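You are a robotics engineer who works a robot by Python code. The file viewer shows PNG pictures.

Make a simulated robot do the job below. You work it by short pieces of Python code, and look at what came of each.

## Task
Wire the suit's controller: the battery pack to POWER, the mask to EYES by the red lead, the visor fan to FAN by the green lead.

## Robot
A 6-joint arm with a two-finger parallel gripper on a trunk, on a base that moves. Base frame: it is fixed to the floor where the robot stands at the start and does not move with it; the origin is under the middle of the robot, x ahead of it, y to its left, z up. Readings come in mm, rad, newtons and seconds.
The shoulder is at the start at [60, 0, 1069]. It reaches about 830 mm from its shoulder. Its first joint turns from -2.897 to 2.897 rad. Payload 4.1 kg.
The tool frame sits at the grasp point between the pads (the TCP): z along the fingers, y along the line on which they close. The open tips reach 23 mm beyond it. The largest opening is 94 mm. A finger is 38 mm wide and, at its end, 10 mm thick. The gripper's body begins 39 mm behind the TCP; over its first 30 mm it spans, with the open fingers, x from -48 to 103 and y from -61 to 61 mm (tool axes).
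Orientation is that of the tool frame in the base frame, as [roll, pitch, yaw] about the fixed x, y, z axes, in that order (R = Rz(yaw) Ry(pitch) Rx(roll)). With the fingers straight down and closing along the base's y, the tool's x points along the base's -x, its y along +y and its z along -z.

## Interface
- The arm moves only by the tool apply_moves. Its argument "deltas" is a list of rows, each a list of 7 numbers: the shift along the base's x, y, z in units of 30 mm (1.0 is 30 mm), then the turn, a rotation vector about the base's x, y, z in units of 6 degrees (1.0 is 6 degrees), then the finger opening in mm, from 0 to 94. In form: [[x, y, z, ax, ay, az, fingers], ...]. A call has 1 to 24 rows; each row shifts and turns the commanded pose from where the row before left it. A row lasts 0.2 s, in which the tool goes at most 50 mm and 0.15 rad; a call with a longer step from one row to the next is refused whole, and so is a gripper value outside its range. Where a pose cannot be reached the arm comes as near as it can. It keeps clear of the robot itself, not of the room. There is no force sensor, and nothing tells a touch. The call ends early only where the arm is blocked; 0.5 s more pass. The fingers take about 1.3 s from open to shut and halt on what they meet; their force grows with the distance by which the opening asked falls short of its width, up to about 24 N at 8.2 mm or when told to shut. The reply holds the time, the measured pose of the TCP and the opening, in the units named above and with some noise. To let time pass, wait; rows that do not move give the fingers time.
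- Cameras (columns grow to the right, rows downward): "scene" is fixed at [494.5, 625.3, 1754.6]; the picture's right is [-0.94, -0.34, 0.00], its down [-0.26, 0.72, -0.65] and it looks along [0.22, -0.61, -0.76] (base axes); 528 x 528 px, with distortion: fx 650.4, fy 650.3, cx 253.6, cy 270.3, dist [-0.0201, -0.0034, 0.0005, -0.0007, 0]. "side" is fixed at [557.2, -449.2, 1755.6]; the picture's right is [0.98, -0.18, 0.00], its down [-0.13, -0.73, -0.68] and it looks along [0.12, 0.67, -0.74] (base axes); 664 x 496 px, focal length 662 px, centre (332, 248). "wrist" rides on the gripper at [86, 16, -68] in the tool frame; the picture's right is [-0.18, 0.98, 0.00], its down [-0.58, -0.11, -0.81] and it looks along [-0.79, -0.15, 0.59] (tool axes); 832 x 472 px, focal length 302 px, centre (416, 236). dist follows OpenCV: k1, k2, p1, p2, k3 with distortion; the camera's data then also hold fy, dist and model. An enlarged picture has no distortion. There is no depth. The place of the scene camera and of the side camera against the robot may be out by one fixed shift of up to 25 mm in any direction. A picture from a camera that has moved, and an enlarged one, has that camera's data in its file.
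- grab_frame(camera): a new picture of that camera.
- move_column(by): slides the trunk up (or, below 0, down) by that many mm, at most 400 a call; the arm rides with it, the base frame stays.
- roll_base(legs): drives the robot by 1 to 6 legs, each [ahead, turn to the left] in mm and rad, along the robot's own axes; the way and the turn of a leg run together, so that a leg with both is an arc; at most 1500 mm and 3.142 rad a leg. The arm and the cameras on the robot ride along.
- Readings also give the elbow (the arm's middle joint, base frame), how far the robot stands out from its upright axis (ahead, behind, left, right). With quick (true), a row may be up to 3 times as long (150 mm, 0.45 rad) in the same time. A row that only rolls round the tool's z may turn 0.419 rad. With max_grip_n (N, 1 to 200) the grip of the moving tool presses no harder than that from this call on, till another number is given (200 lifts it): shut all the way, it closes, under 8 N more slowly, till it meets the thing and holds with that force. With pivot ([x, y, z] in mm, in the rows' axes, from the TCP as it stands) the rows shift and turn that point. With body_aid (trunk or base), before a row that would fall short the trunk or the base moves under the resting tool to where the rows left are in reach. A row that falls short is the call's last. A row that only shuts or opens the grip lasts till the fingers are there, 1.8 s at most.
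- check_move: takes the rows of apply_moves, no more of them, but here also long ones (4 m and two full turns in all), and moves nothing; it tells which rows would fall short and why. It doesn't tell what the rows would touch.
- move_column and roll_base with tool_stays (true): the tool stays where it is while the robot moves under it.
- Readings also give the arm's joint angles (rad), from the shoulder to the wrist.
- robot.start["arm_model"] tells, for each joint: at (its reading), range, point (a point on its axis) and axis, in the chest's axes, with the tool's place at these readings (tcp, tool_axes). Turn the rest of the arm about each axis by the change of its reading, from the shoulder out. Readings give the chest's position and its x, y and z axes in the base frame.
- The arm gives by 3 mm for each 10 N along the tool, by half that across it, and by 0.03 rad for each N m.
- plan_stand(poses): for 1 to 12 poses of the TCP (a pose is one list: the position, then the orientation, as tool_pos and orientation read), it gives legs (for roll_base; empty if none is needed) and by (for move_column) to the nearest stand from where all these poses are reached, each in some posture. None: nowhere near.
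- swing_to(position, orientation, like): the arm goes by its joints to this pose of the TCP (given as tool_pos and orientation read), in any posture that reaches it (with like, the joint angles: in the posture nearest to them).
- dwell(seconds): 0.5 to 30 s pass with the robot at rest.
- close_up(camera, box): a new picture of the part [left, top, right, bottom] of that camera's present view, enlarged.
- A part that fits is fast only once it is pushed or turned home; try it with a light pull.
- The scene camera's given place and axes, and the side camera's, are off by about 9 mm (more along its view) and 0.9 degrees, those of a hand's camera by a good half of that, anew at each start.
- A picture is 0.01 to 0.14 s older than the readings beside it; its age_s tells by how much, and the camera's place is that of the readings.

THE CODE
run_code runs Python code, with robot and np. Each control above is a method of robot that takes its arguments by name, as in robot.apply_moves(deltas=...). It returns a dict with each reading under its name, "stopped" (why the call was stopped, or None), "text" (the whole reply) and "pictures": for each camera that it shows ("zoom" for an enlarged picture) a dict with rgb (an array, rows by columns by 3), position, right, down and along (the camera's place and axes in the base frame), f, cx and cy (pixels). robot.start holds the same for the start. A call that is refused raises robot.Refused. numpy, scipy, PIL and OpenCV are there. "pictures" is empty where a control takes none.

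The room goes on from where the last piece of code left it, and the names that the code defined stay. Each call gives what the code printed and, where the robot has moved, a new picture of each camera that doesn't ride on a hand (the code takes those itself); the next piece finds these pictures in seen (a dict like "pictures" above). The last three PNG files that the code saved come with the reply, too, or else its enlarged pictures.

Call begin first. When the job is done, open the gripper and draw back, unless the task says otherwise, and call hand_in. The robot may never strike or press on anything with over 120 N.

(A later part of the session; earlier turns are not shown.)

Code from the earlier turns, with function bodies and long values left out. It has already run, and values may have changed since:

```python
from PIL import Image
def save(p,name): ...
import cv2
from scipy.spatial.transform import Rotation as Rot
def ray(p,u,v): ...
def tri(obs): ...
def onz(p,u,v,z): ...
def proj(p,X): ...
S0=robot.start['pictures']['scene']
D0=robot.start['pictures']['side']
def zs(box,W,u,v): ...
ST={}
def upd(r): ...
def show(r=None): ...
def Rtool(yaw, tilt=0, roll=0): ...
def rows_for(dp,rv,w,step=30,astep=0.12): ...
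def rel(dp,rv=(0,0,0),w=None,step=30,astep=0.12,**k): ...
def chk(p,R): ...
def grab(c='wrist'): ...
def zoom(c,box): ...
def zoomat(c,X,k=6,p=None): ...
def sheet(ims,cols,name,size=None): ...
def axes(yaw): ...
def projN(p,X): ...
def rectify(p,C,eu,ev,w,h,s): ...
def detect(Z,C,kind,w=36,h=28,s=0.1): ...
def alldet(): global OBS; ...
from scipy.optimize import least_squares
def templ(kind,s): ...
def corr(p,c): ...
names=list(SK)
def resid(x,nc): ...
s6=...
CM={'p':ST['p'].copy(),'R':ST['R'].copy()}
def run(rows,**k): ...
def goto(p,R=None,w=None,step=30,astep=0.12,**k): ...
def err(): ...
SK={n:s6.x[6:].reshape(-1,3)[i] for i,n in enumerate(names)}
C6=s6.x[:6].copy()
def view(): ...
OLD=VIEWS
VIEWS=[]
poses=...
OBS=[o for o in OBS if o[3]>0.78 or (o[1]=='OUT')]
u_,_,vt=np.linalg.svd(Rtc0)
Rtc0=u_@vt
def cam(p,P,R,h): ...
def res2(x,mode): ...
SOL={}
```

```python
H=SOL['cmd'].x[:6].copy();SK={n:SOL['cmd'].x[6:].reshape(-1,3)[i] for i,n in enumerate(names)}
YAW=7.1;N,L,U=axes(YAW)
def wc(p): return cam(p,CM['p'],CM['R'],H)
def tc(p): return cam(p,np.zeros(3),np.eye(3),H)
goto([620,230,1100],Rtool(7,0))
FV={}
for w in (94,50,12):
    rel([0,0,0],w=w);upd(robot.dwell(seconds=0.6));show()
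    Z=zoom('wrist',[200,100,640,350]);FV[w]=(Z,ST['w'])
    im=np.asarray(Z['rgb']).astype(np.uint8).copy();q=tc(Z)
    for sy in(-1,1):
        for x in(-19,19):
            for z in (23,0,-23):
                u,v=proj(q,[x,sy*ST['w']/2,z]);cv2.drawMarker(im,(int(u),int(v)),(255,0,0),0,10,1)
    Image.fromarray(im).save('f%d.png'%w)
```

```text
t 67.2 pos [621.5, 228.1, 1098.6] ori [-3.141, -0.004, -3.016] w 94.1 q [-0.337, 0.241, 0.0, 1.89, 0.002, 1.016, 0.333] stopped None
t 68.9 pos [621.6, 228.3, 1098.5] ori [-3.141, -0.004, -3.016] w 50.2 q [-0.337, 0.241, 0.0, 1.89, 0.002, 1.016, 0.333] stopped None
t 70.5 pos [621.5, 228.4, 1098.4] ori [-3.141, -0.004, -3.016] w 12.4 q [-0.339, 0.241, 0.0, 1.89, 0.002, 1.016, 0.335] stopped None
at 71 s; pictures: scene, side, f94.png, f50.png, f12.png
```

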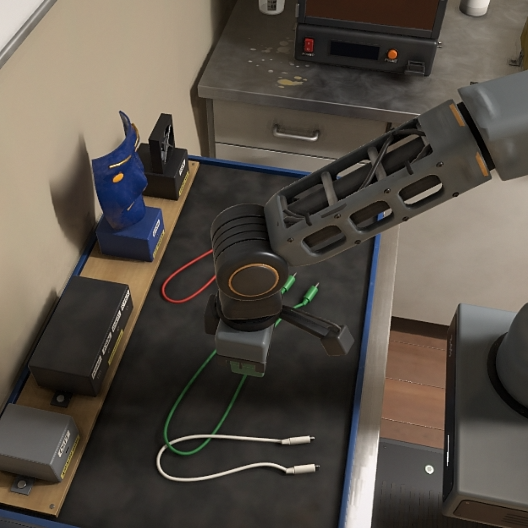

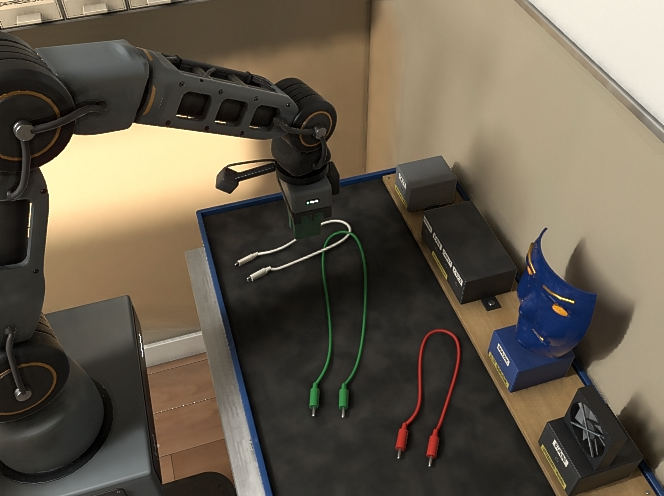

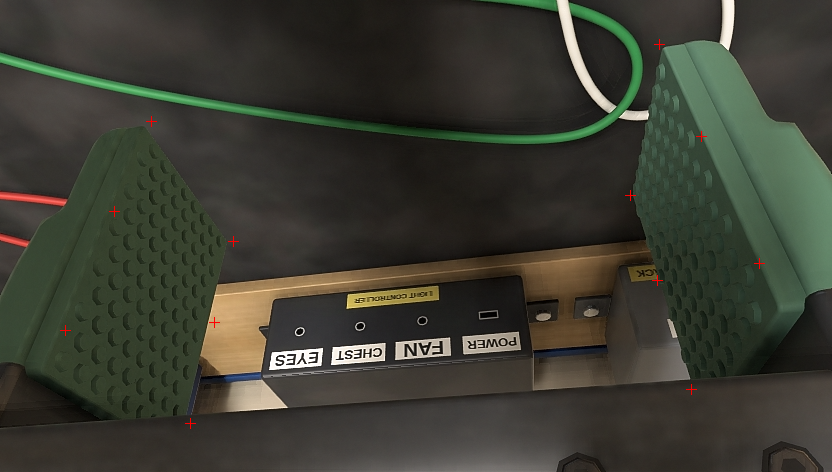

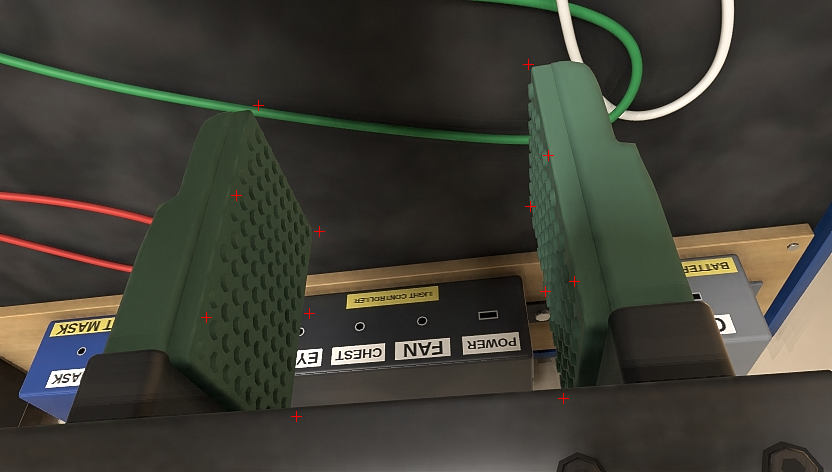

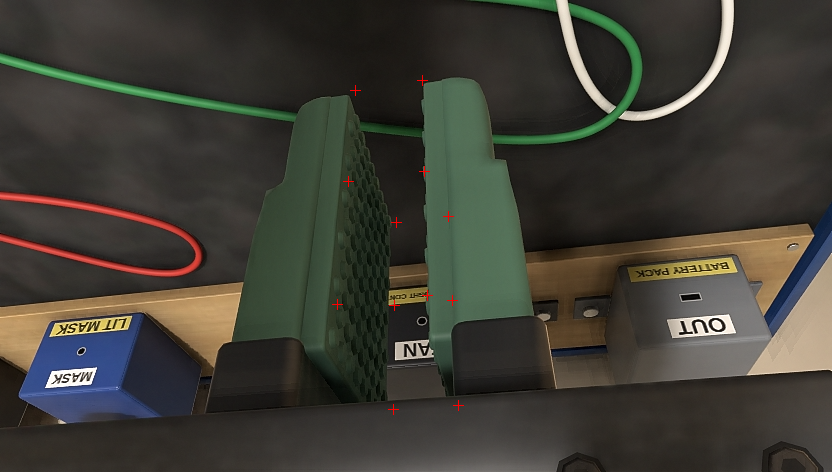

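```python
def wz(X,k=6):
    W=wc(grab());return wc(zoomat('wrist',X,k,W))
def settle(t=0.5): return upd(robot.dwell(seconds=t))
PV=[]
goto([520,255,1040],Rtool(7,-10),w=94);settle();show()
W=wc(grab());save(W,'a.png')
Z=wz([545,265,962],3);save(Z,'b.png');PV.append(Z)
goto([570,255,1040],Rtool(7,-35));settle();show()
Z=wz([545,265,962],2.5);save(Z,'c.png');PV.append(Z)
```

```text
t 72.3 pos [521.6, 254.5, 1039.8] ori [3.141, -0.174, -3.02] w 93.8 q [-0.492, 0.223, 0.0, 2.129, 0.103, 0.948, 0.424] stopped None
t 73.9 pos [571.2, 253.9, 1039.6] ori [3.141, -0.615, -3.019] w 93.8 q [-0.36, 0.56, 0.0, 1.716, 0.208, 1.452, 0.272] stopped None
at 74 s; pictures: scene, side, a.png, b.png, c.png
```

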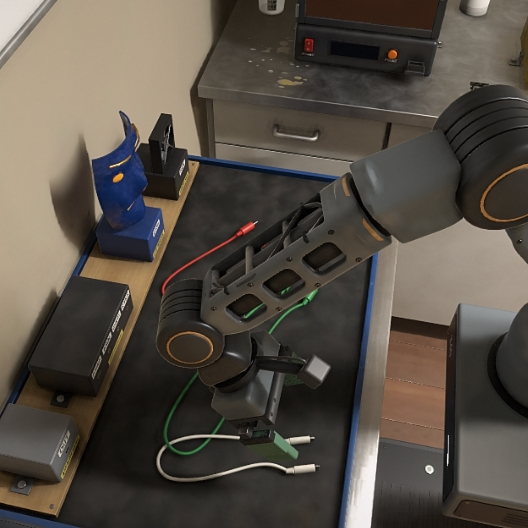

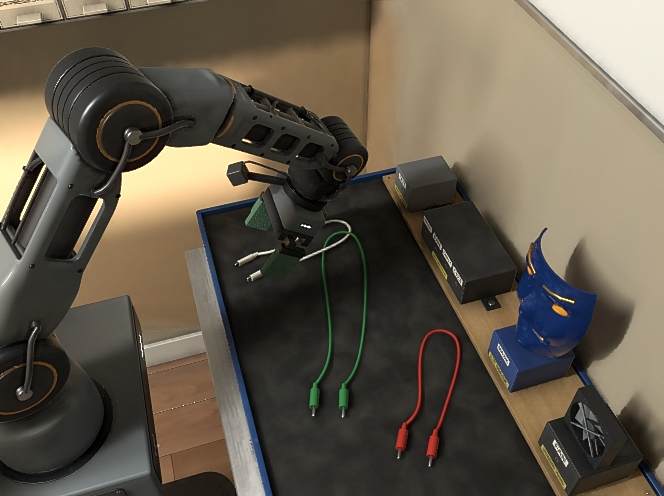

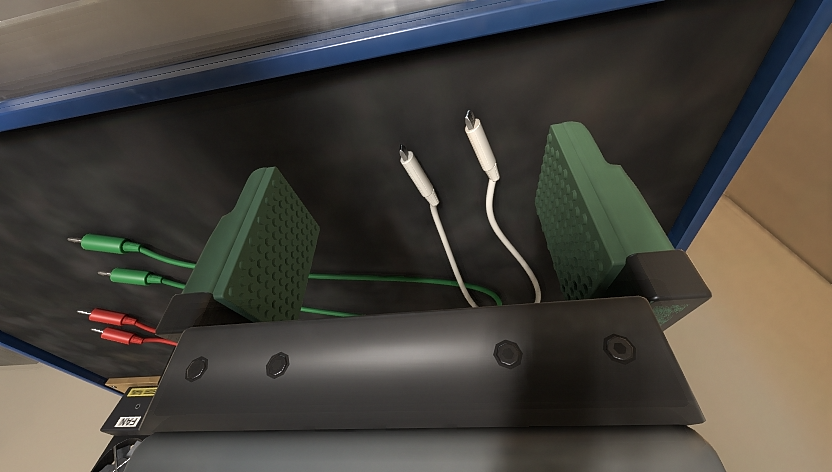

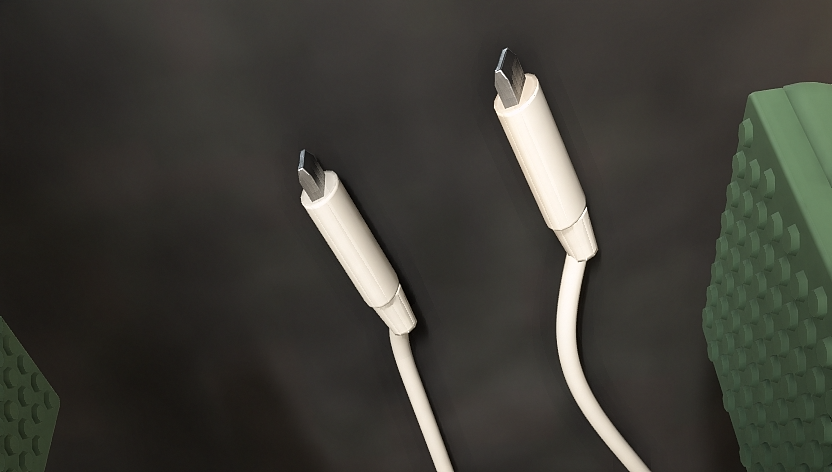

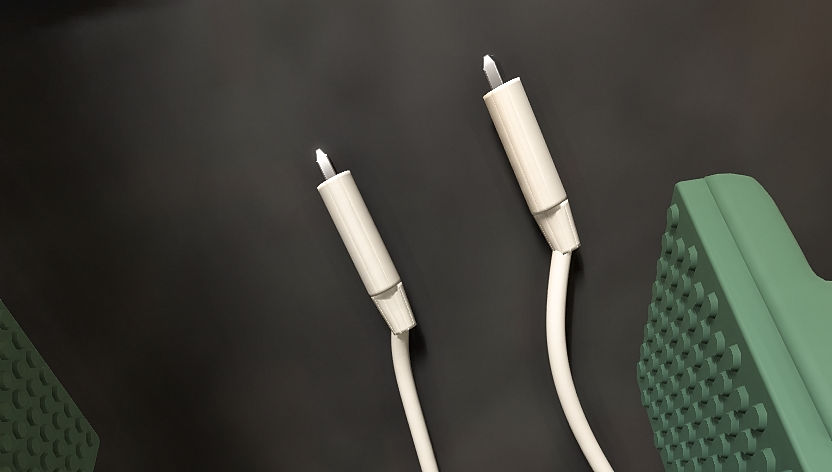

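```python
pts={'w1tip':((303,158),(319,151)),'w2tip':((503,60),(487,56)),'w1tail':((402,331),(403,331)),'w2tail':((580,257),(565,250))}
PW={}
for n,(a,b) in pts.items():
    PW[n],e=tri([(PV[0],*a),(PV[1],*b)]);print(n,PW[n],e)
goto([520,275,1020],Rtool(12,20));settle();show()
Z=wz((PW['w1tip']+PW['w2tip'])/2+[15,0,0],6);save(Z,'a.png');PV.append(Z)
goto([560,215,1030],Rtool(70,5));settle();show()
Z=wz(PW['w1tip']+[18,12,0],5);save(Z,'b.png');PV.append(Z)
```

```text
w1tip [526.57 244.14 964.12] [0.21, 0.21]
w2tip [509.71 279.33 965.11] [0.16, 0.16]
w1tail [565.47 262.12 965.89] [0.14, 0.14]
w2tail [548.21 296.96 966.19] [0.21, 0.21]
t 76.5 pos [520.6, 274.7, 1020.3] ori [3.139, 0.346, -2.931] w 93.8 q [-0.674, 0.115, 0.0, 2.388, -0.508, 0.389, 1.031] stopped None
t 79.3 pos [561.0, 212.8, 1029.6] ori [3.14, 0.087, -1.919] w 93.8 q [-0.342, 0.168, 0.0, 2.236, 0.096, 0.679, -0.833] stopped None
at 79 s; pictures: scene, side, a.png, b.png
```

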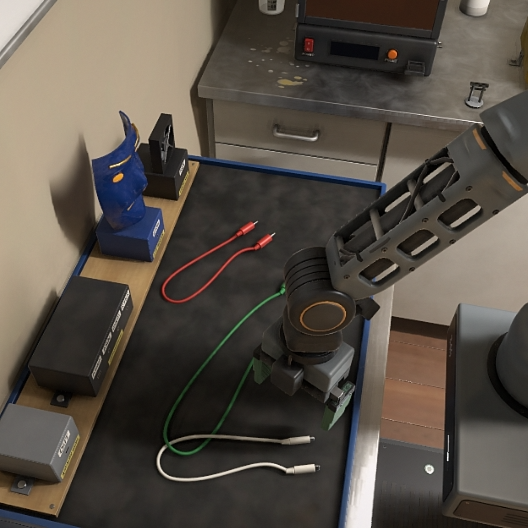

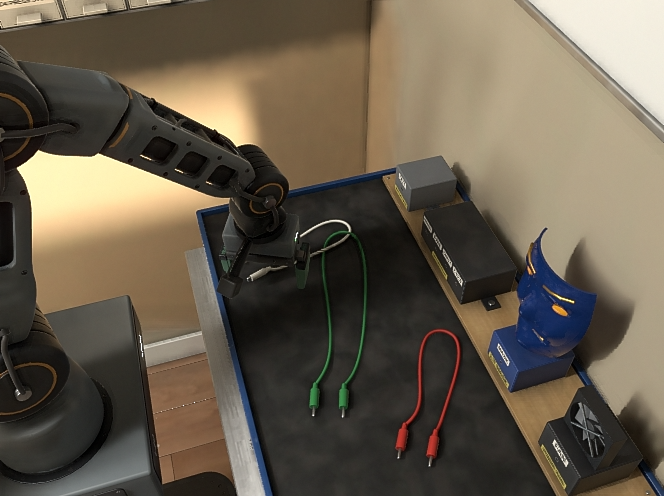

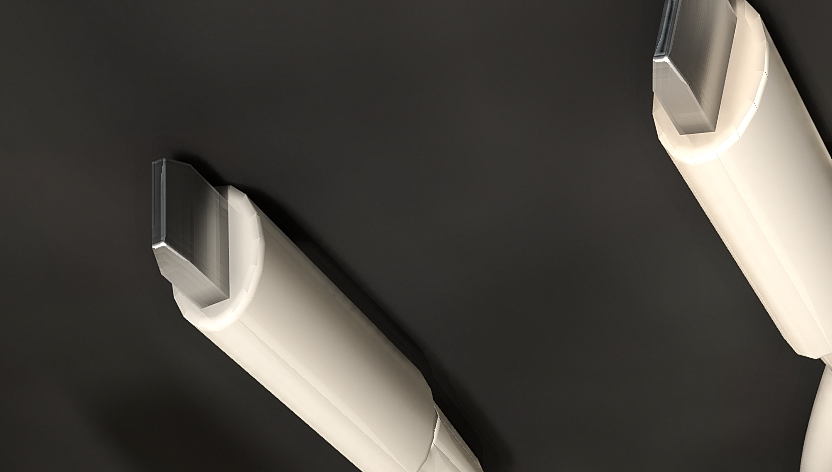

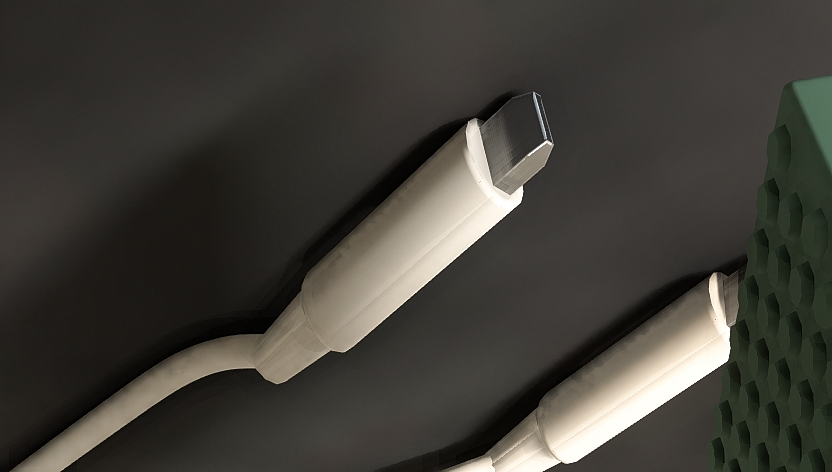

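```python
A,B=PV[2],PV[3]
for n,a,b in [('tip top',(160,245),(549,143)),('tip bot',(160,160),(536,94)),('root top1',(202,308),(523,184)),('root top2',(229,298),(510,195)),('body top',(217,331),(514,207)),('body bot',(228,186),(474,119))]:
    print(n,tri([(A,*a),(B,*b)]))
ax=PW['w1tip']-PW['w1tail'];ax[2]=0;ax/=np.linalg.norm(ax);lat=np.cross([0,0,1],ax);print(ax,np.degrees(np.arctan2(ax[1],ax[0])))
def grid(im,s,w,h,step=5):
    im=im.copy()
    for x in np.arange(-(w//2//step)*step,w/2,step):
        cv2.line(im,(int((x+w/2)/s),0),(int((x+w/2)/s),12 if x else im.shape[0]),(255,0,0),1)
    for y in np.arange(-(h//2//step)*step,h/2,step):
        cv2.line(im,(0,int((y+h/2)/s)),(12 if y else im.shape[1],int((y+h/2)/s)),(255,0,0),1)
    return im
C=PW['w1tip']-ax*20;C[2]=963
sheet([grid(rectify(PV[1],C,ax,-lat,60,20,0.0625),.0625,60,20),grid(rectify(B,C,ax,-U,60,20,0.0625),.0625,60,20)],1,'a.png')
```

```text
tip top (array([527.4 , 244.86, 969.97]), [0.73, 0.73])
tip bot (array([527.44, 244.74, 962.89]), [0.75, 0.75])
root top1 (array([531.04, 246.81, 972.17]), [0.39, 0.39])
root top2 (array([532.57, 248.63, 970.62]), [0.72, 0.72])
body top (array([532.37, 247.77, 973.39]), [0.62, 0.62])
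body bot (array([534.46, 247.98, 959.2 ]), [0.48, 0.48])
[-0.91 -0.42  0.  ] -155.18832369900483
at 79 s; pictures: a.png
```

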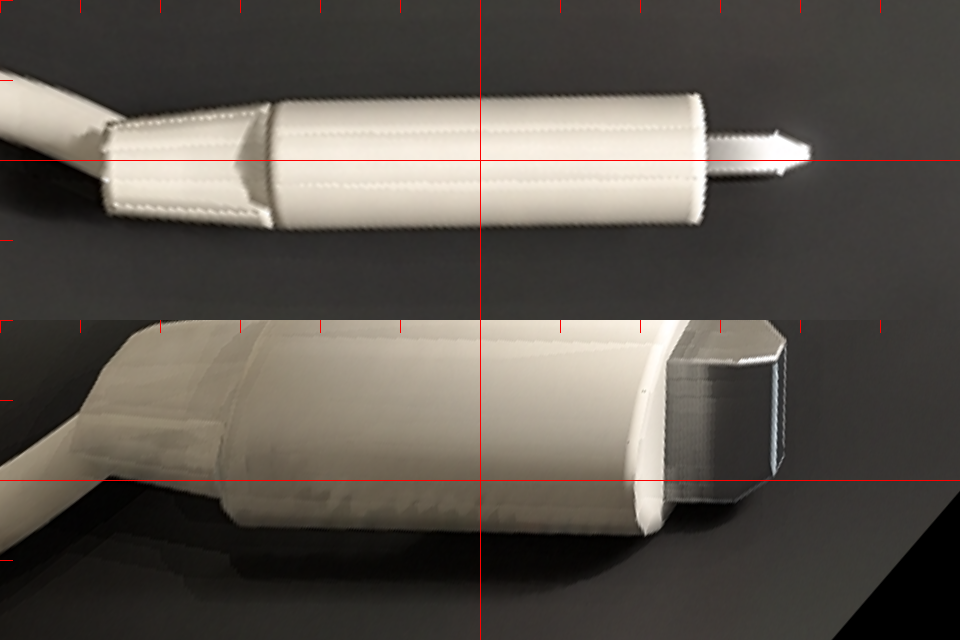

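```python
goto([560,215,1120],Rtool(7,0));goto([640,-40,1090],Rtool(7,-25));settle();show()
GV=[wc(grab())];GV.append(wz([690,-40,966],2.4));save(GV[-1],'a.png')
goto([600,-70,1050],Rtool(7,0));settle();show()
GV.append(wz([690,-40,966],2.4));save(GV[-1],'b.png')
goto([470,-150,1230],Rtool(7,0));settle();show()
FZ={}
ims=[]
for c,P0 in(('scene',S0),('side',D0)):
    for n in SK:
        Z=zoomat(c,SK[n],6,P0);FZ[c,n]=Z
        ims.append(rectify(Z,SK[n],-L,-U,70,70,.35))
sheet(ims,7,'c.png')
```

```text
t 84.5 pos [641.4, -41.3, 1088.6] ori [-3.14, -0.442, -3.019] w 93.8 q [0.286, 0.443, 0.0, 1.681, -0.124, 1.443, -0.244] stopped None
t 86.2 pos [600.8, -70.5, 1050.0] ori [-3.141, -0.006, -3.017] w 93.8 q [0.442, 0.199, 0.0, 2.112, -0.005, 0.833, -0.44] stopped None
t 88.7 pos [470.4, -150.1, 1229.0] ori [-3.141, -0.006, -3.017] w 93.8 q [0.848, -0.246, 0.0, 2.026, -0.005, 1.363, -0.85] stopped None
at 89 s; pictures: scene, side, a.png, b.png, c.png
```

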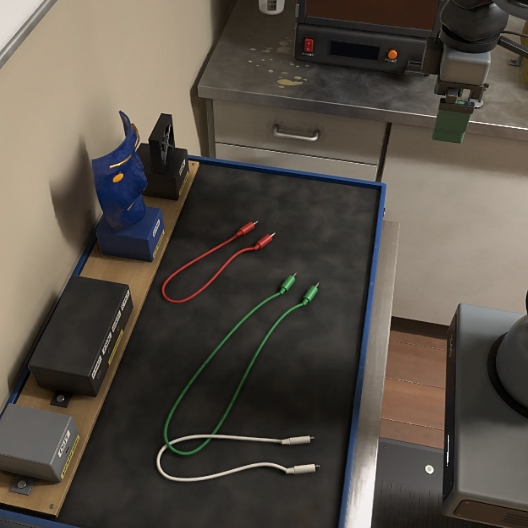

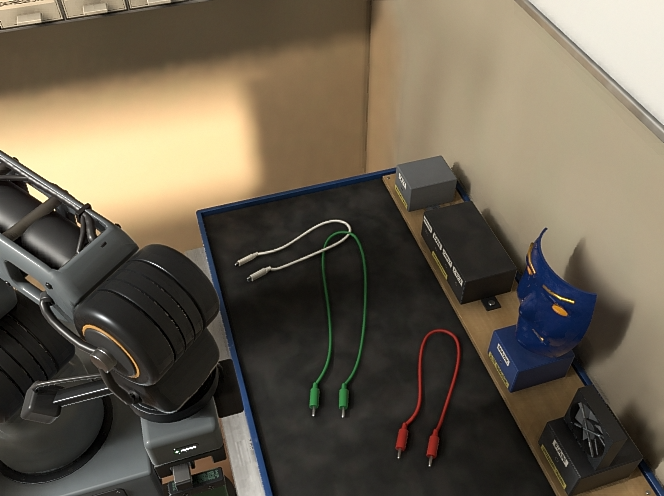

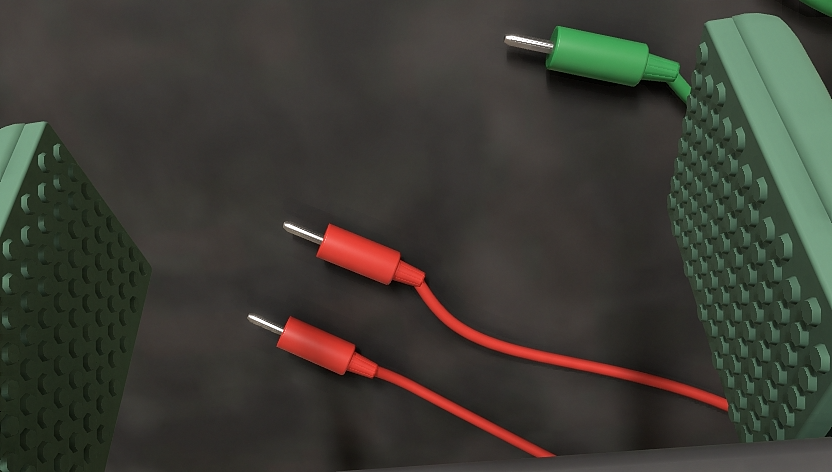

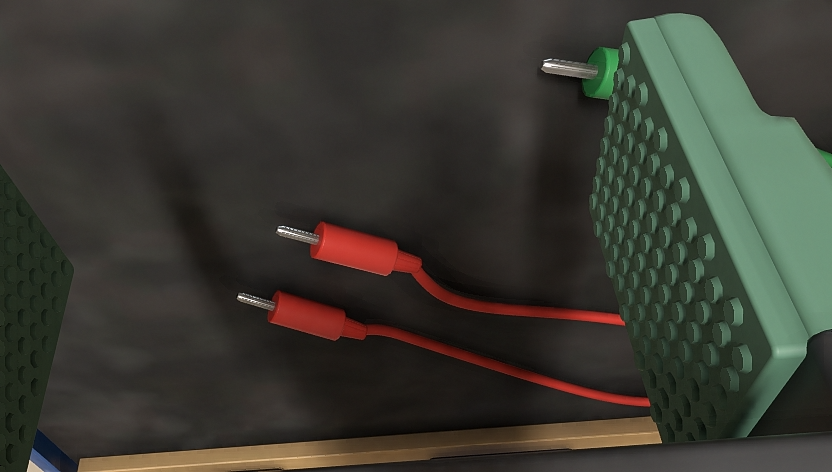

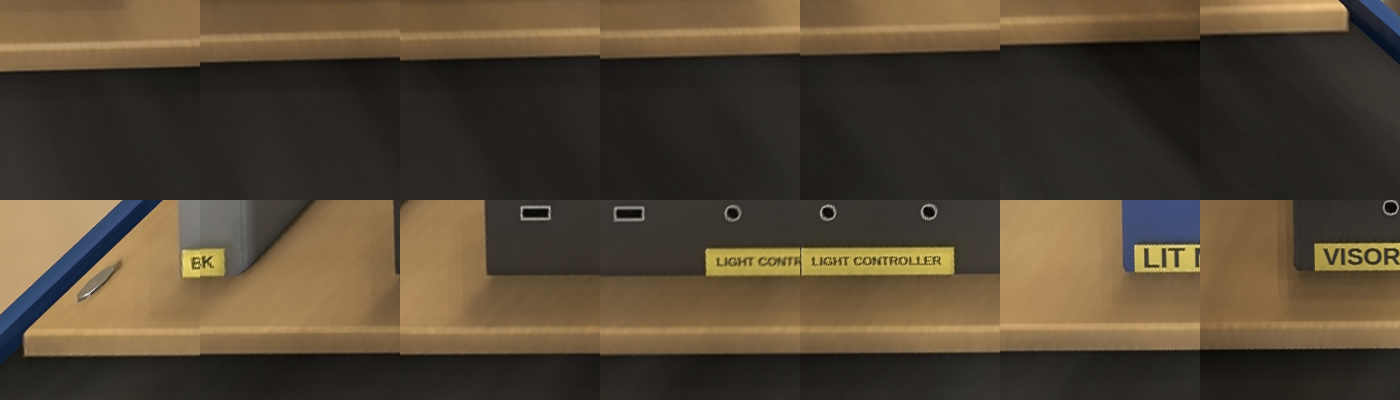

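```python
A,B=GV[1],GV[2]
for n,a,b in [('g1tip',(505,40),(542,66)),('r2tip',(284,225),(277,231)),('r1tip',(248,316),(238,296)),('r2tail',(422,279),(418,266)),('r1tail',(376,371),(365,331))]:
    PW[n],e=tri([(A,*a),(B,*b)]);print(n,PW[n],e)
def projD(p,X):
    d=np.array(X,float)-p['position'];z=d@p['along'];x=d@p['right']/z;y=d@p['down']/z
    if 'dist' in p:
        k1,k2,p1,p2,k3=p['dist'];r2=x*x+y*y;f=1+k1*r2+k2*r2*r2
        x,y=x*f+2*p1*x*y+p2*(r2+2*x*x),y*f+p1*(r2+2*y*y)+2*p2*x*y
    return np.array([p['cx']+p['f']*x,p['cy']+p.get('fy',p['f'])*y])
def zs2(box,W,u,v,full):
    s=max((box[2]-box[0])/W[0],(box[3]-box[1])/W[1]); cx=(box[0]+box[2])/2; cy=(box[1]+box[3])/2
    cx=min(max(cx,W[0]*s/2),full[0]-W[0]*s/2);cy=min(max(cy,W[1]*s/2),full[1]-W[1]*s/2)
    return np.array([cx+(u-W[0]/2)*s, cy+(v-W[1]/2)*s])
s_=(528,528);d_=(664,496)
ob={'scene':[],'side':[]}
for n,a,b in [('OUT',(191,422),(171,134)),('POWER',(259,262),(240,255)),('FAN',(280,212),(266,300)),('EYES',(318,122),(321,396))]:
    ob['scene'].append((SK[n],zs2([0,250,200,500],s_,*a,s_)));ob['side'].append((SK[n],zs2([380,140,540,320],d_,*b,d_)))
for n,a,b in [('MASK',(257,398),(251,157)),('VFAN',(332,221),(393,405))]:
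    ob['scene'].append((SK[n],zs2([80,100,240,280],s_,*a,s_)));ob['side'].append((SK[n],zs2([470,300,664,496],d_,*b,d_)))
ob['scene']+=[(np.r_[PW['w1tip'][:2],966.4],(314.3,439)),(np.r_[PW['w2tip'][:2],966.4],(319.3,467.5)),(PW['r1tip'],(258,221.5)),(PW['r2tip'],(274,233.5)),(PW['g1tip'],(296,272))]
ob['side']+=[(np.r_[PW['w1tip'][:2],966.4],(247.5,280)),(np.r_[PW['w2tip'][:2],966.4],(235,264.5)),(PW['r1tip'],(431,466)),(PW['r2tip'],(398.5,459)),(PW['g1tip'],(343.5,417))]
FC={}
for c,P0 in(('scene',S0),('side',D0)):
    f=lambda x:np.r_[np.concatenate([projD(corr(P0,x),X)-uv for X,uv in ob[c]]),x[:3]/40,x[3:]/.04]
    s=least_squares(f,np.zeros(6),x_scale='jac');FC[c]=s.x;print(c,s.x[:3],np.degrees(s.x[3:]),s.fun[:-6].reshape(-1,2).T)
ims=[]
for c,P0 in(('scene',S0),('side',D0)):
    for n in SK:
        Z=zoomat(c,SK[n],6,corr(P0,FC[c]));FZ[c,n]=Z
        ims.append(detect(corr(Z,FC[c]),SK[n],'u' if n in('OUT','POWER') else 'r')[2])
sheet(ims,7,'c.png',(180,140))
```

```text
g1tip [629.05 -13.56 965.33] [0.07, 0.07]
r2tip [685.9  -83.44 965.68] [0.25, 0.25]
r1tip [ 722.14 -100.61  963.76] [0.42, 0.42]
r2tail [706.36 -38.25 965.3 ] [0.09, 0.09]
r1tail [744.32 -55.46 965.57] [0.21, 0.21]
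scene [-101.45 -106.63  -44.84] [-6.25  6.26 -2.09] [[ 4.59 -3.14 -5.45 -9.32  8.04  3.51  1.51  1.8  -0.52  0.46 -0.99]
 [-0.78  1.26  1.56  1.5  -0.03 -3.27 -1.97 -3.64  0.42  1.22  4.11]]
side [-19.42 -13.55   5.85] [ 0.04 -0.13  0.32] [[-0.13 -0.15 -0.   -0.02  0.22  0.22  0.16 -0.02 -0.87  0.23  0.33]
 [ 0.03 -0.15  0.06 -0.05  0.13 -0.23 -0.12  0.21  0.95 -0.51 -0.34]]
at 89 s; pictures: c.png
```

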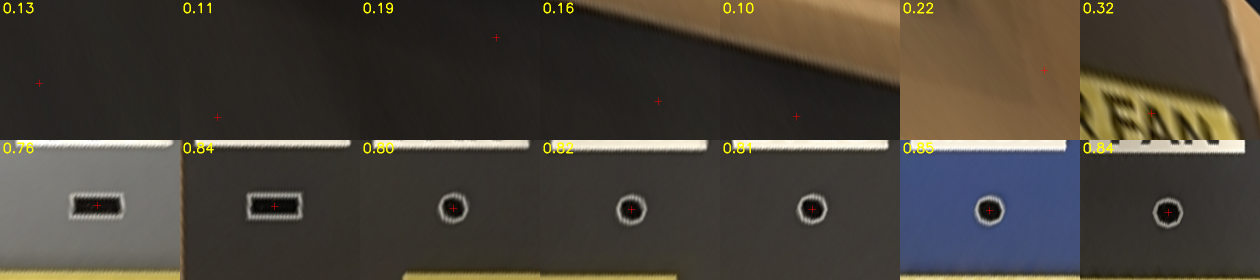

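```python
Za=zoom('scene',[0,250,200,500]);Zb=zoom('scene',[80,100,240,280]);print(Za['f'],Za['cx'],Za['cy'])
o2=[(Za,SK[n],a) for n,a in[('OUT',(191,422)),('POWER',(259,262)),('FAN',(280,212)),('EYES',(318,122))]]+[(Zb,SK[n],a) for n,a in[('MASK',(257,398)),('VFAN',(332,221))]]+[(S0,X,uv) for X,uv in ob['scene'][6:]]
f=lambda x:np.r_[np.concatenate([(projD(corr(P,x),X)-uv)*650/P['f'] for P,X,uv in o2]),x[:3]/40,x[3:]/.04]
s=least_squares(f,np.zeros(6),x_scale='jac');FC['scene']=s.x;print(s.x[:3],np.degrees(s.x[3:]),s.fun[:-6].reshape(-1,2).T)
ims=[]
for c,P0 in(('scene',S0),('side',D0)):
    oo=[]
    for n in SK:
        Z=zoomat(c,SK[n],6,corr(P0,FC[c]));FZ[c,n]=Z
        mx,uv,im=detect(corr(Z,FC[c]),SK[n],'u' if n in('OUT','POWER') else 'r');ims.append(im)
        if mx>.6: oo.append((Z,SK[n],uv,3))
    oo+=[(P0,X,uv,1) for X,uv in ob[c][6:]]
    f=lambda x:np.r_[np.concatenate([w*(projD(corr(P,x),X)-uv)*650/P['f'] for P,X,uv,w in oo]),x[:3]/25,x[3:]/.02]
    s=least_squares(f,FC[c],x_scale='jac');FC[c]=s.x;print(c,s.x[:3],np.degrees(s.x[3:]),s.fun[:-6].reshape(-1,2).T)
sheet(ims,7,'c.png',(180,140))
def fg(c): return corr(grab(c),FC[c])
def fz(c,X,k=6): return corr(zoomat(c,X,k,corr({'scene':S0,'side':D0}[c],FC[c])),FC[c])
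def topmap(name='map.png',cams=('scene','side'),C=(690,100,962),w=720,h=440,s=0.8):
    ims=[]
    for c in cams:
        Z=fz(c,C,1.01)
        im=rectify(Z,C,np.array([0,-1.,0]),np.array([-1.,0,0]),w,h,s)
        for y in range(-300,500,50):
            u=int((C[1]-y+w/2)/s);cv2.line(im,(u,0),(u,im.shape[0]),(90,90,160),1);cv2.putText(im,str(y),(u+2,12),0,.4,(255,255,0),1)
        for x in range(450,950,50):
            v=int((C[0]-x+h/2)/s);cv2.line(im,(0,v),(im.shape[1],v),(90,90,160),1);cv2.putText(im,str(x),(2,v-2),0,.4,(255,255,0),1)
        ims.append(im)
    sheet(ims,1,name)
topmap()
```

```text
1367.2 584.0 42.8
[16.45  5.71  8.62] [-0.33  0.33  0.28] [[ 0.07  0.01 -0.08 -0.12 -0.06 -0.06 -0.17  0.14 -0.53  0.97 -0.16]
 [ 0.11 -0.08 -0.03  0.02  0.16 -0.24 -0.44  0.03  0.02 -0.45  0.95]]
scene [14.42  7.59  7.85] [-0.22  0.45  0.24] [[-0.12  0.39 -0.12 -0.24 -0.06 -0.03  0.18 -0.12  0.21 -0.64  0.86 -0.26]
 [ 0.09 -0.08 -0.01 -0.13  0.34  0.01 -0.3  -0.63 -0.21  0.26 -0.22  1.1 ]]
side [-18.08 -12.83   4.97] [ 0.09 -0.22  0.29] [[-0.13 -0.21 -0.08  0.18 -0.12  0.01  0.23  0.46  0.33 -1.    0.11  0.31]
 [ 0.01  0.21 -0.07 -0.08 -0.21  0.04  0.14 -0.13  0.21  0.81 -0.64 -0.47]]
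at 89 s; pictures: c.png, map.png
```

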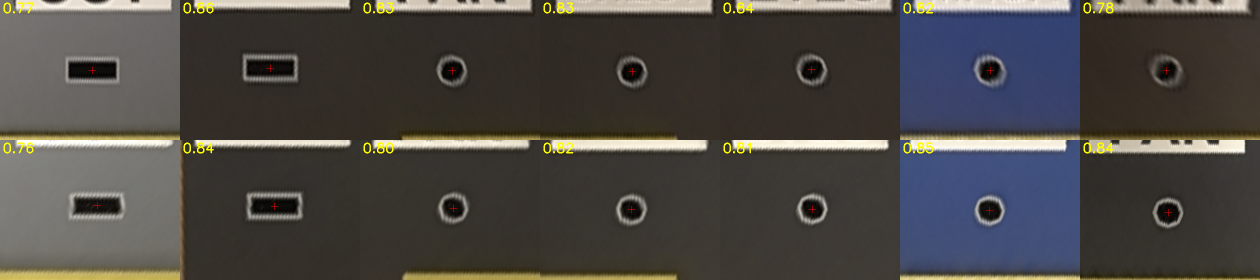

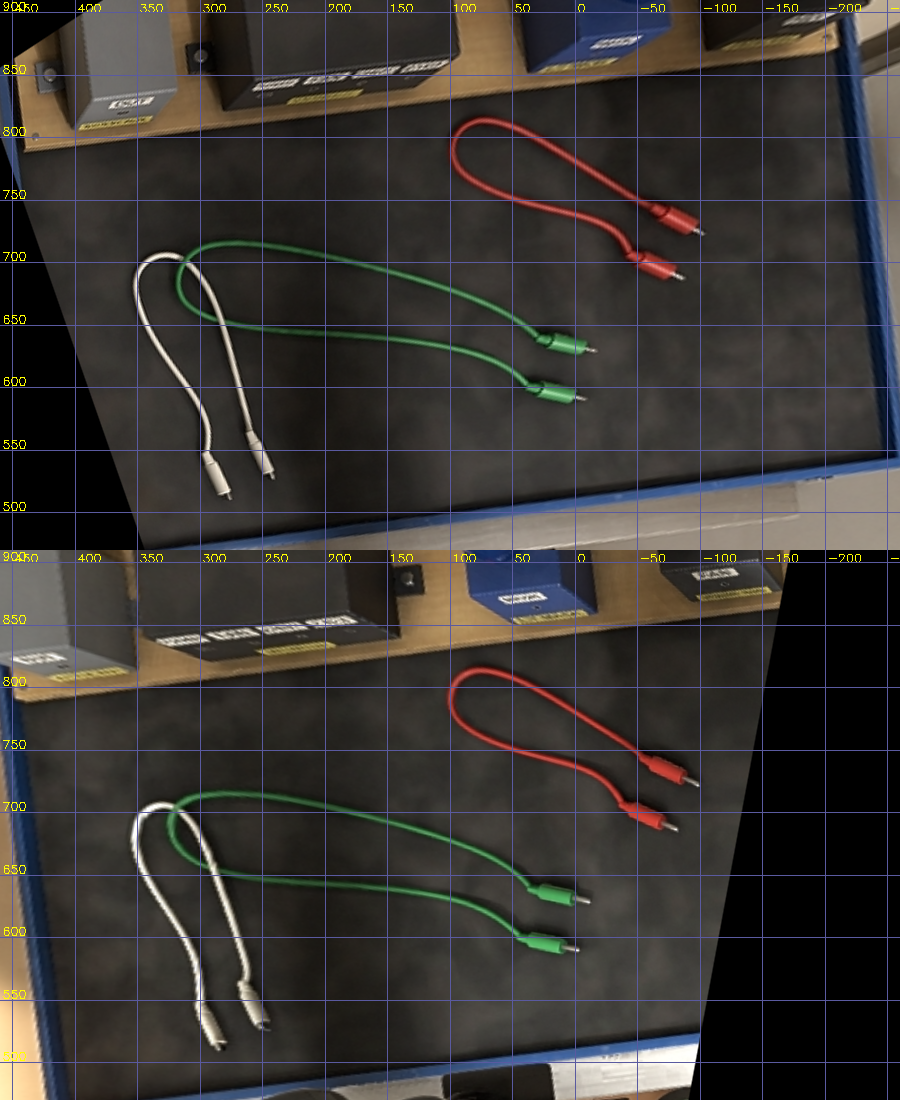

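```python
def hd(a): return np.array([np.cos(np.radians(a)),np.sin(np.radians(a)),0])
G=np.array([545.2,252.9,985])
goto([520,100,1150],Rtool(15));goto(G+[0,0,60],Rtool(24.8),w=26);goto(G+[0,0,22]);settle();show()
Z=wz([545,253,966],3);save(Z,'a.png')
sheet([grid(rectify(Z,[G[0],G[1],966.4],hd(24.8),hd(24.8-90),60,30,.0625),.0625,60,30)],1,'b.png')
```

```text
t 94.0 pos [546.8, 253.5, 1006.3] ori [-3.141, -0.006, -2.712] w 26.1 q [-0.487, 0.274, 0.0, 2.175, 0.002, 0.7, 0.176] stopped None
at 94 s; pictures: scene, side, a.png, b.png
```

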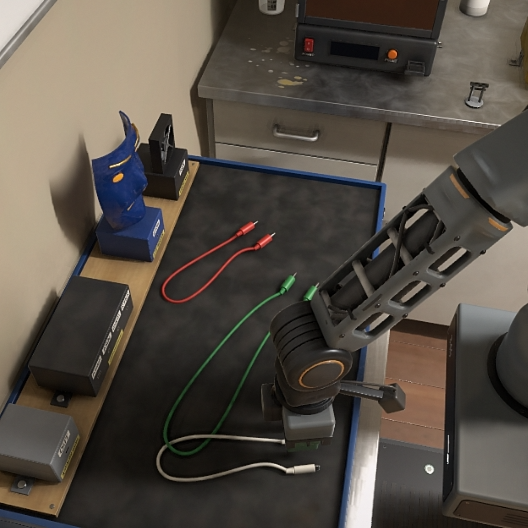

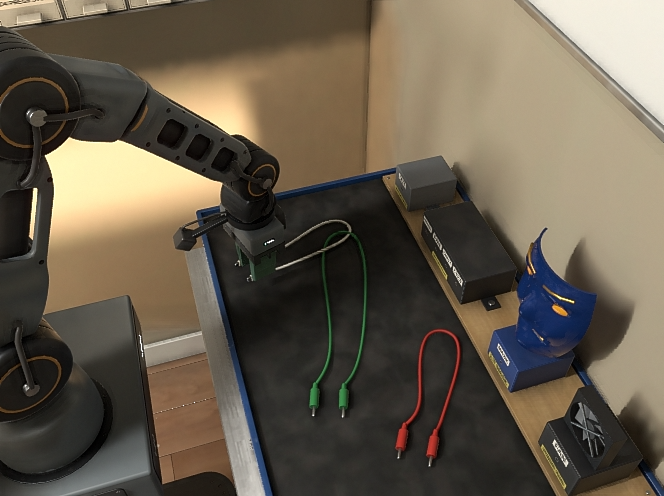

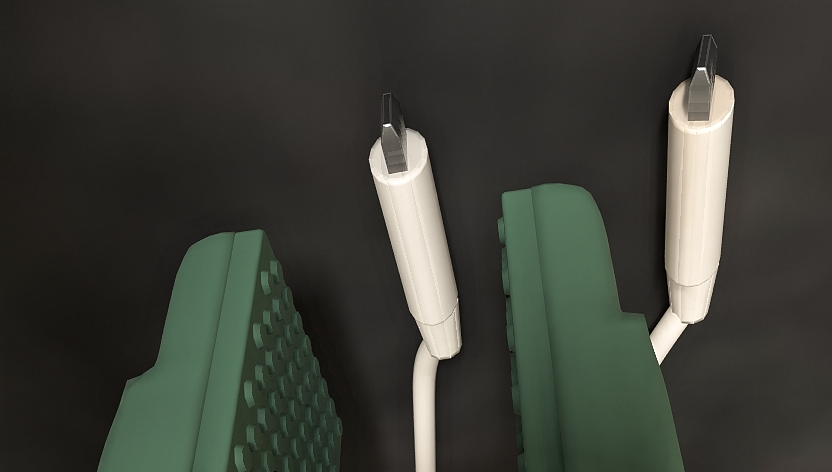

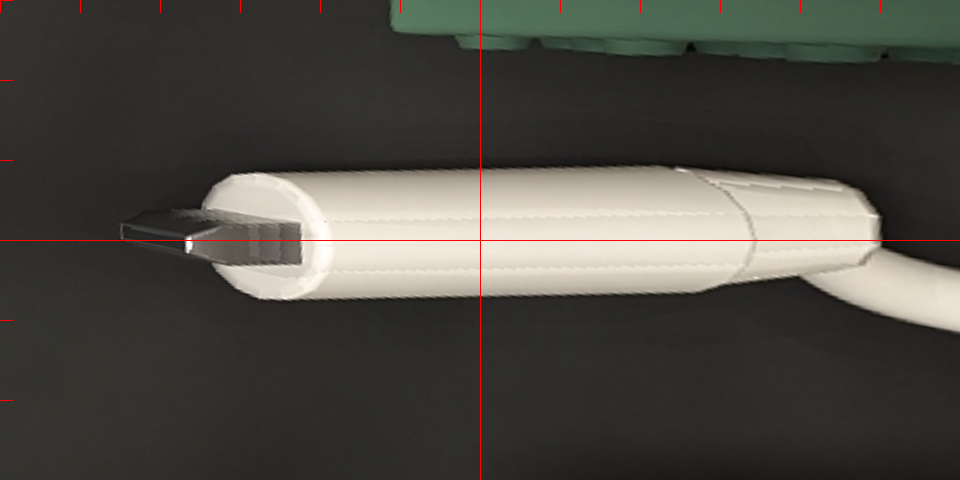

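```python
goto(G+[0,0,1],Rtool(25.5),step=10);rel([0,0,0],w=0,max_grip_n=12);settle();show()
rel([8,0,35],step=10);settle();show()
Z=wz(CM['p']+[0,0,-18],3);save(Z,'a.png')
```

```text
t 96.8 pos [546.0, 252.8, 985.8] ori [-3.14, 0.002, -2.694] w 6.9 q [-0.489, 0.323, 0.0, 2.192, -0.003, 0.627, 0.166] stopped None
t 98.6 pos [554.6, 252.0, 1019.6] ori [-3.14, 0.0, -2.694] w 6.9 q [-0.475, 0.253, 0.0, 2.15, -0.003, 0.738, 0.152] stopped None
at 99 s; pictures: scene, side, a.png
```

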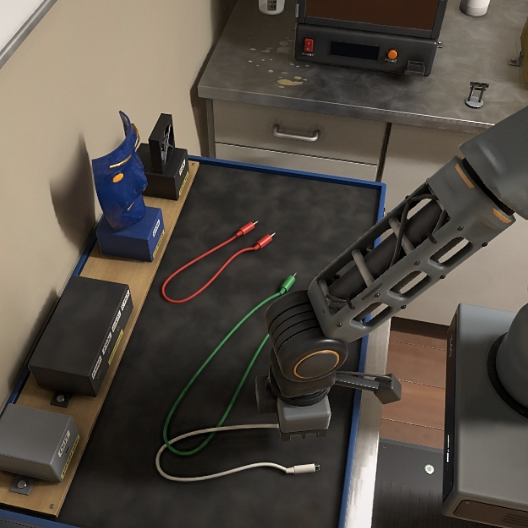

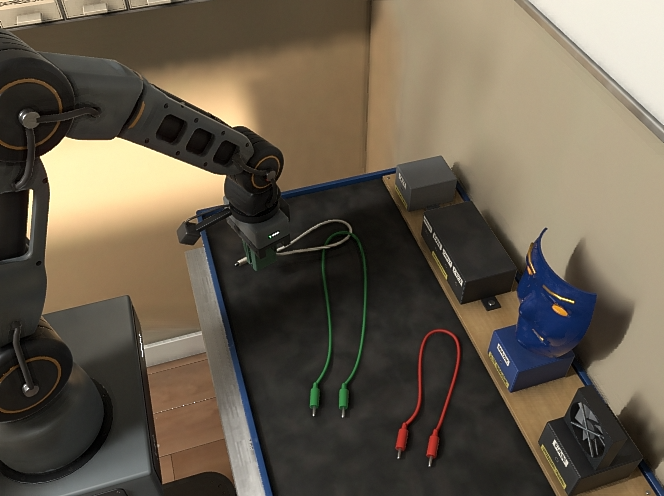

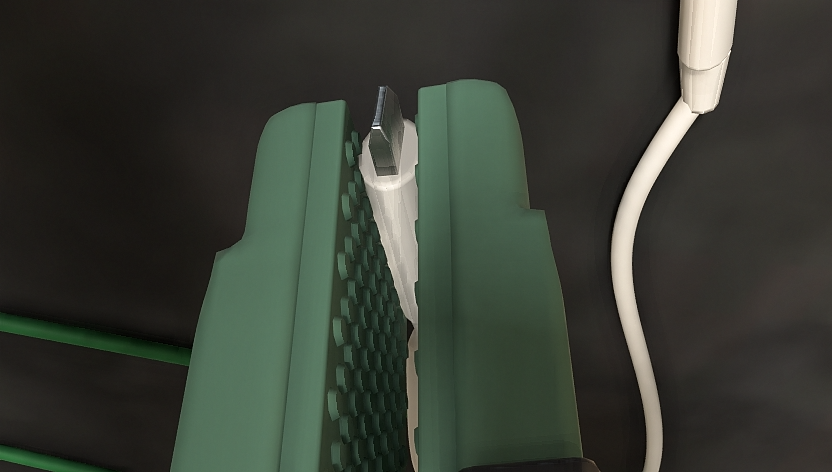

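```python
def gotoP(X,R,off,**k): return goto(np.array(X,float)-R@np.array(off,float),R,**k)
off=[0,0,19.6]
gotoP([595,195,1000],Rtool(52),off,step=15,astep=.08)
gotoP([665,165,995],Rtool(80),off,step=15,astep=.08)
gotoP([665,165,995],Rtool(80,0,-48),off,step=10,astep=.08)
gotoP([665,165,977],Rtool(80,0,-48),off,step=8);settle();show()
Z=wz([665,165,975],3);save(Z,'a.png');topmap()
```

```text
t 106.2 pos [652.0, 167.0, 991.3] ori [-2.305, -0.003, -1.75] w 6.9 q [-0.363, 0.368, 0.0, 2.382, -2.126, 0.569, 1.114] stopped None
at 106 s; pictures: scene, side, a.png, map.png
```

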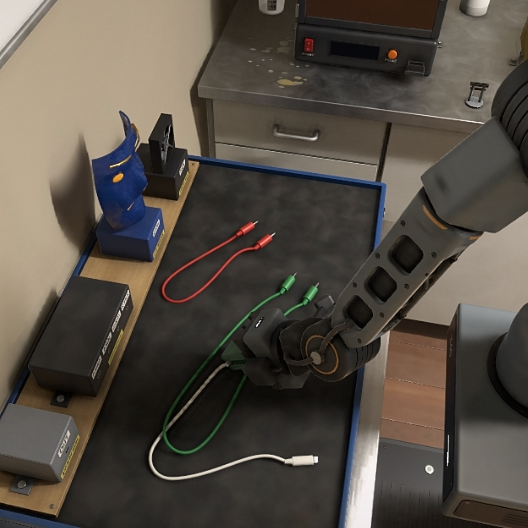

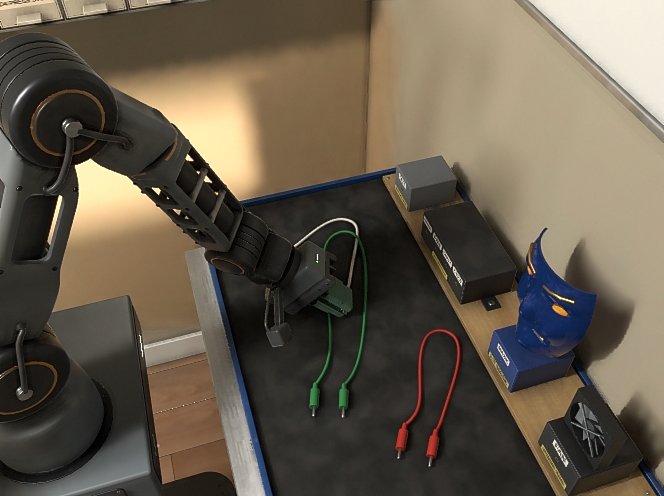

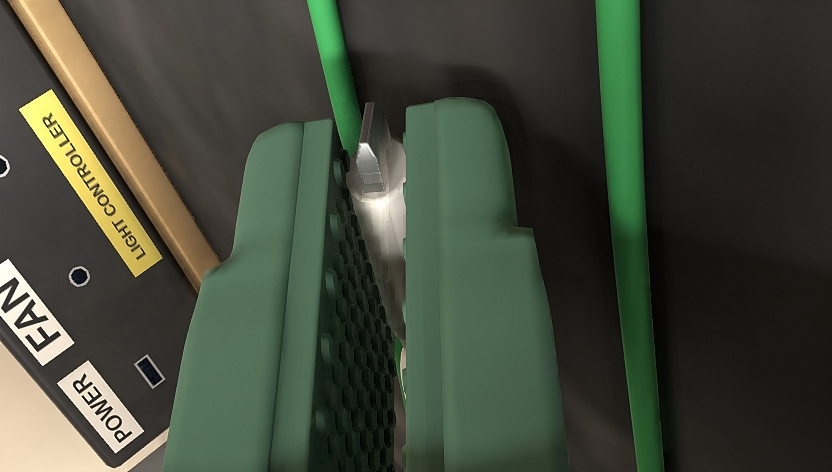

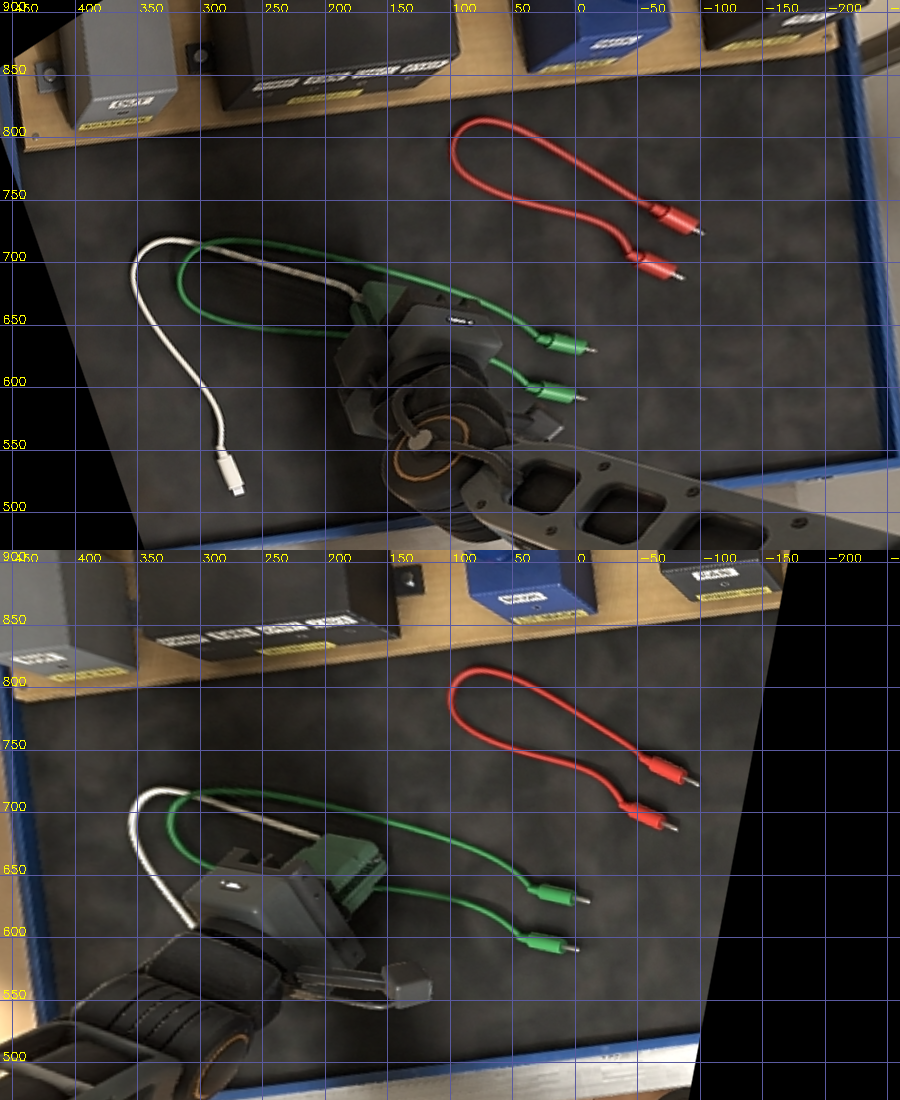

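```python
rel([0,0,2],w=18);settle();
Z=wz([665,165,975],3);save(Z,'a.png')
rel(-CM['R'][:,2]*25,step=6);rel([0,0,40]);goto([620,160,1060],Rtool(80,0,0),w=40,astep=.08);settle();show()
Z=wz([665,165,965],3);save(Z,'b.png');topmap()
```

```text
t 112.9 pos [620.5, 158.2, 1059.6] ori [3.14, -0.004, -1.749] w 39.9 q [-0.173, 0.229, 0.0, 2.039, -0.002, 0.878, -1.101] stopped None
at 113 s; pictures: scene, side, a.png, b.png, map.png
```

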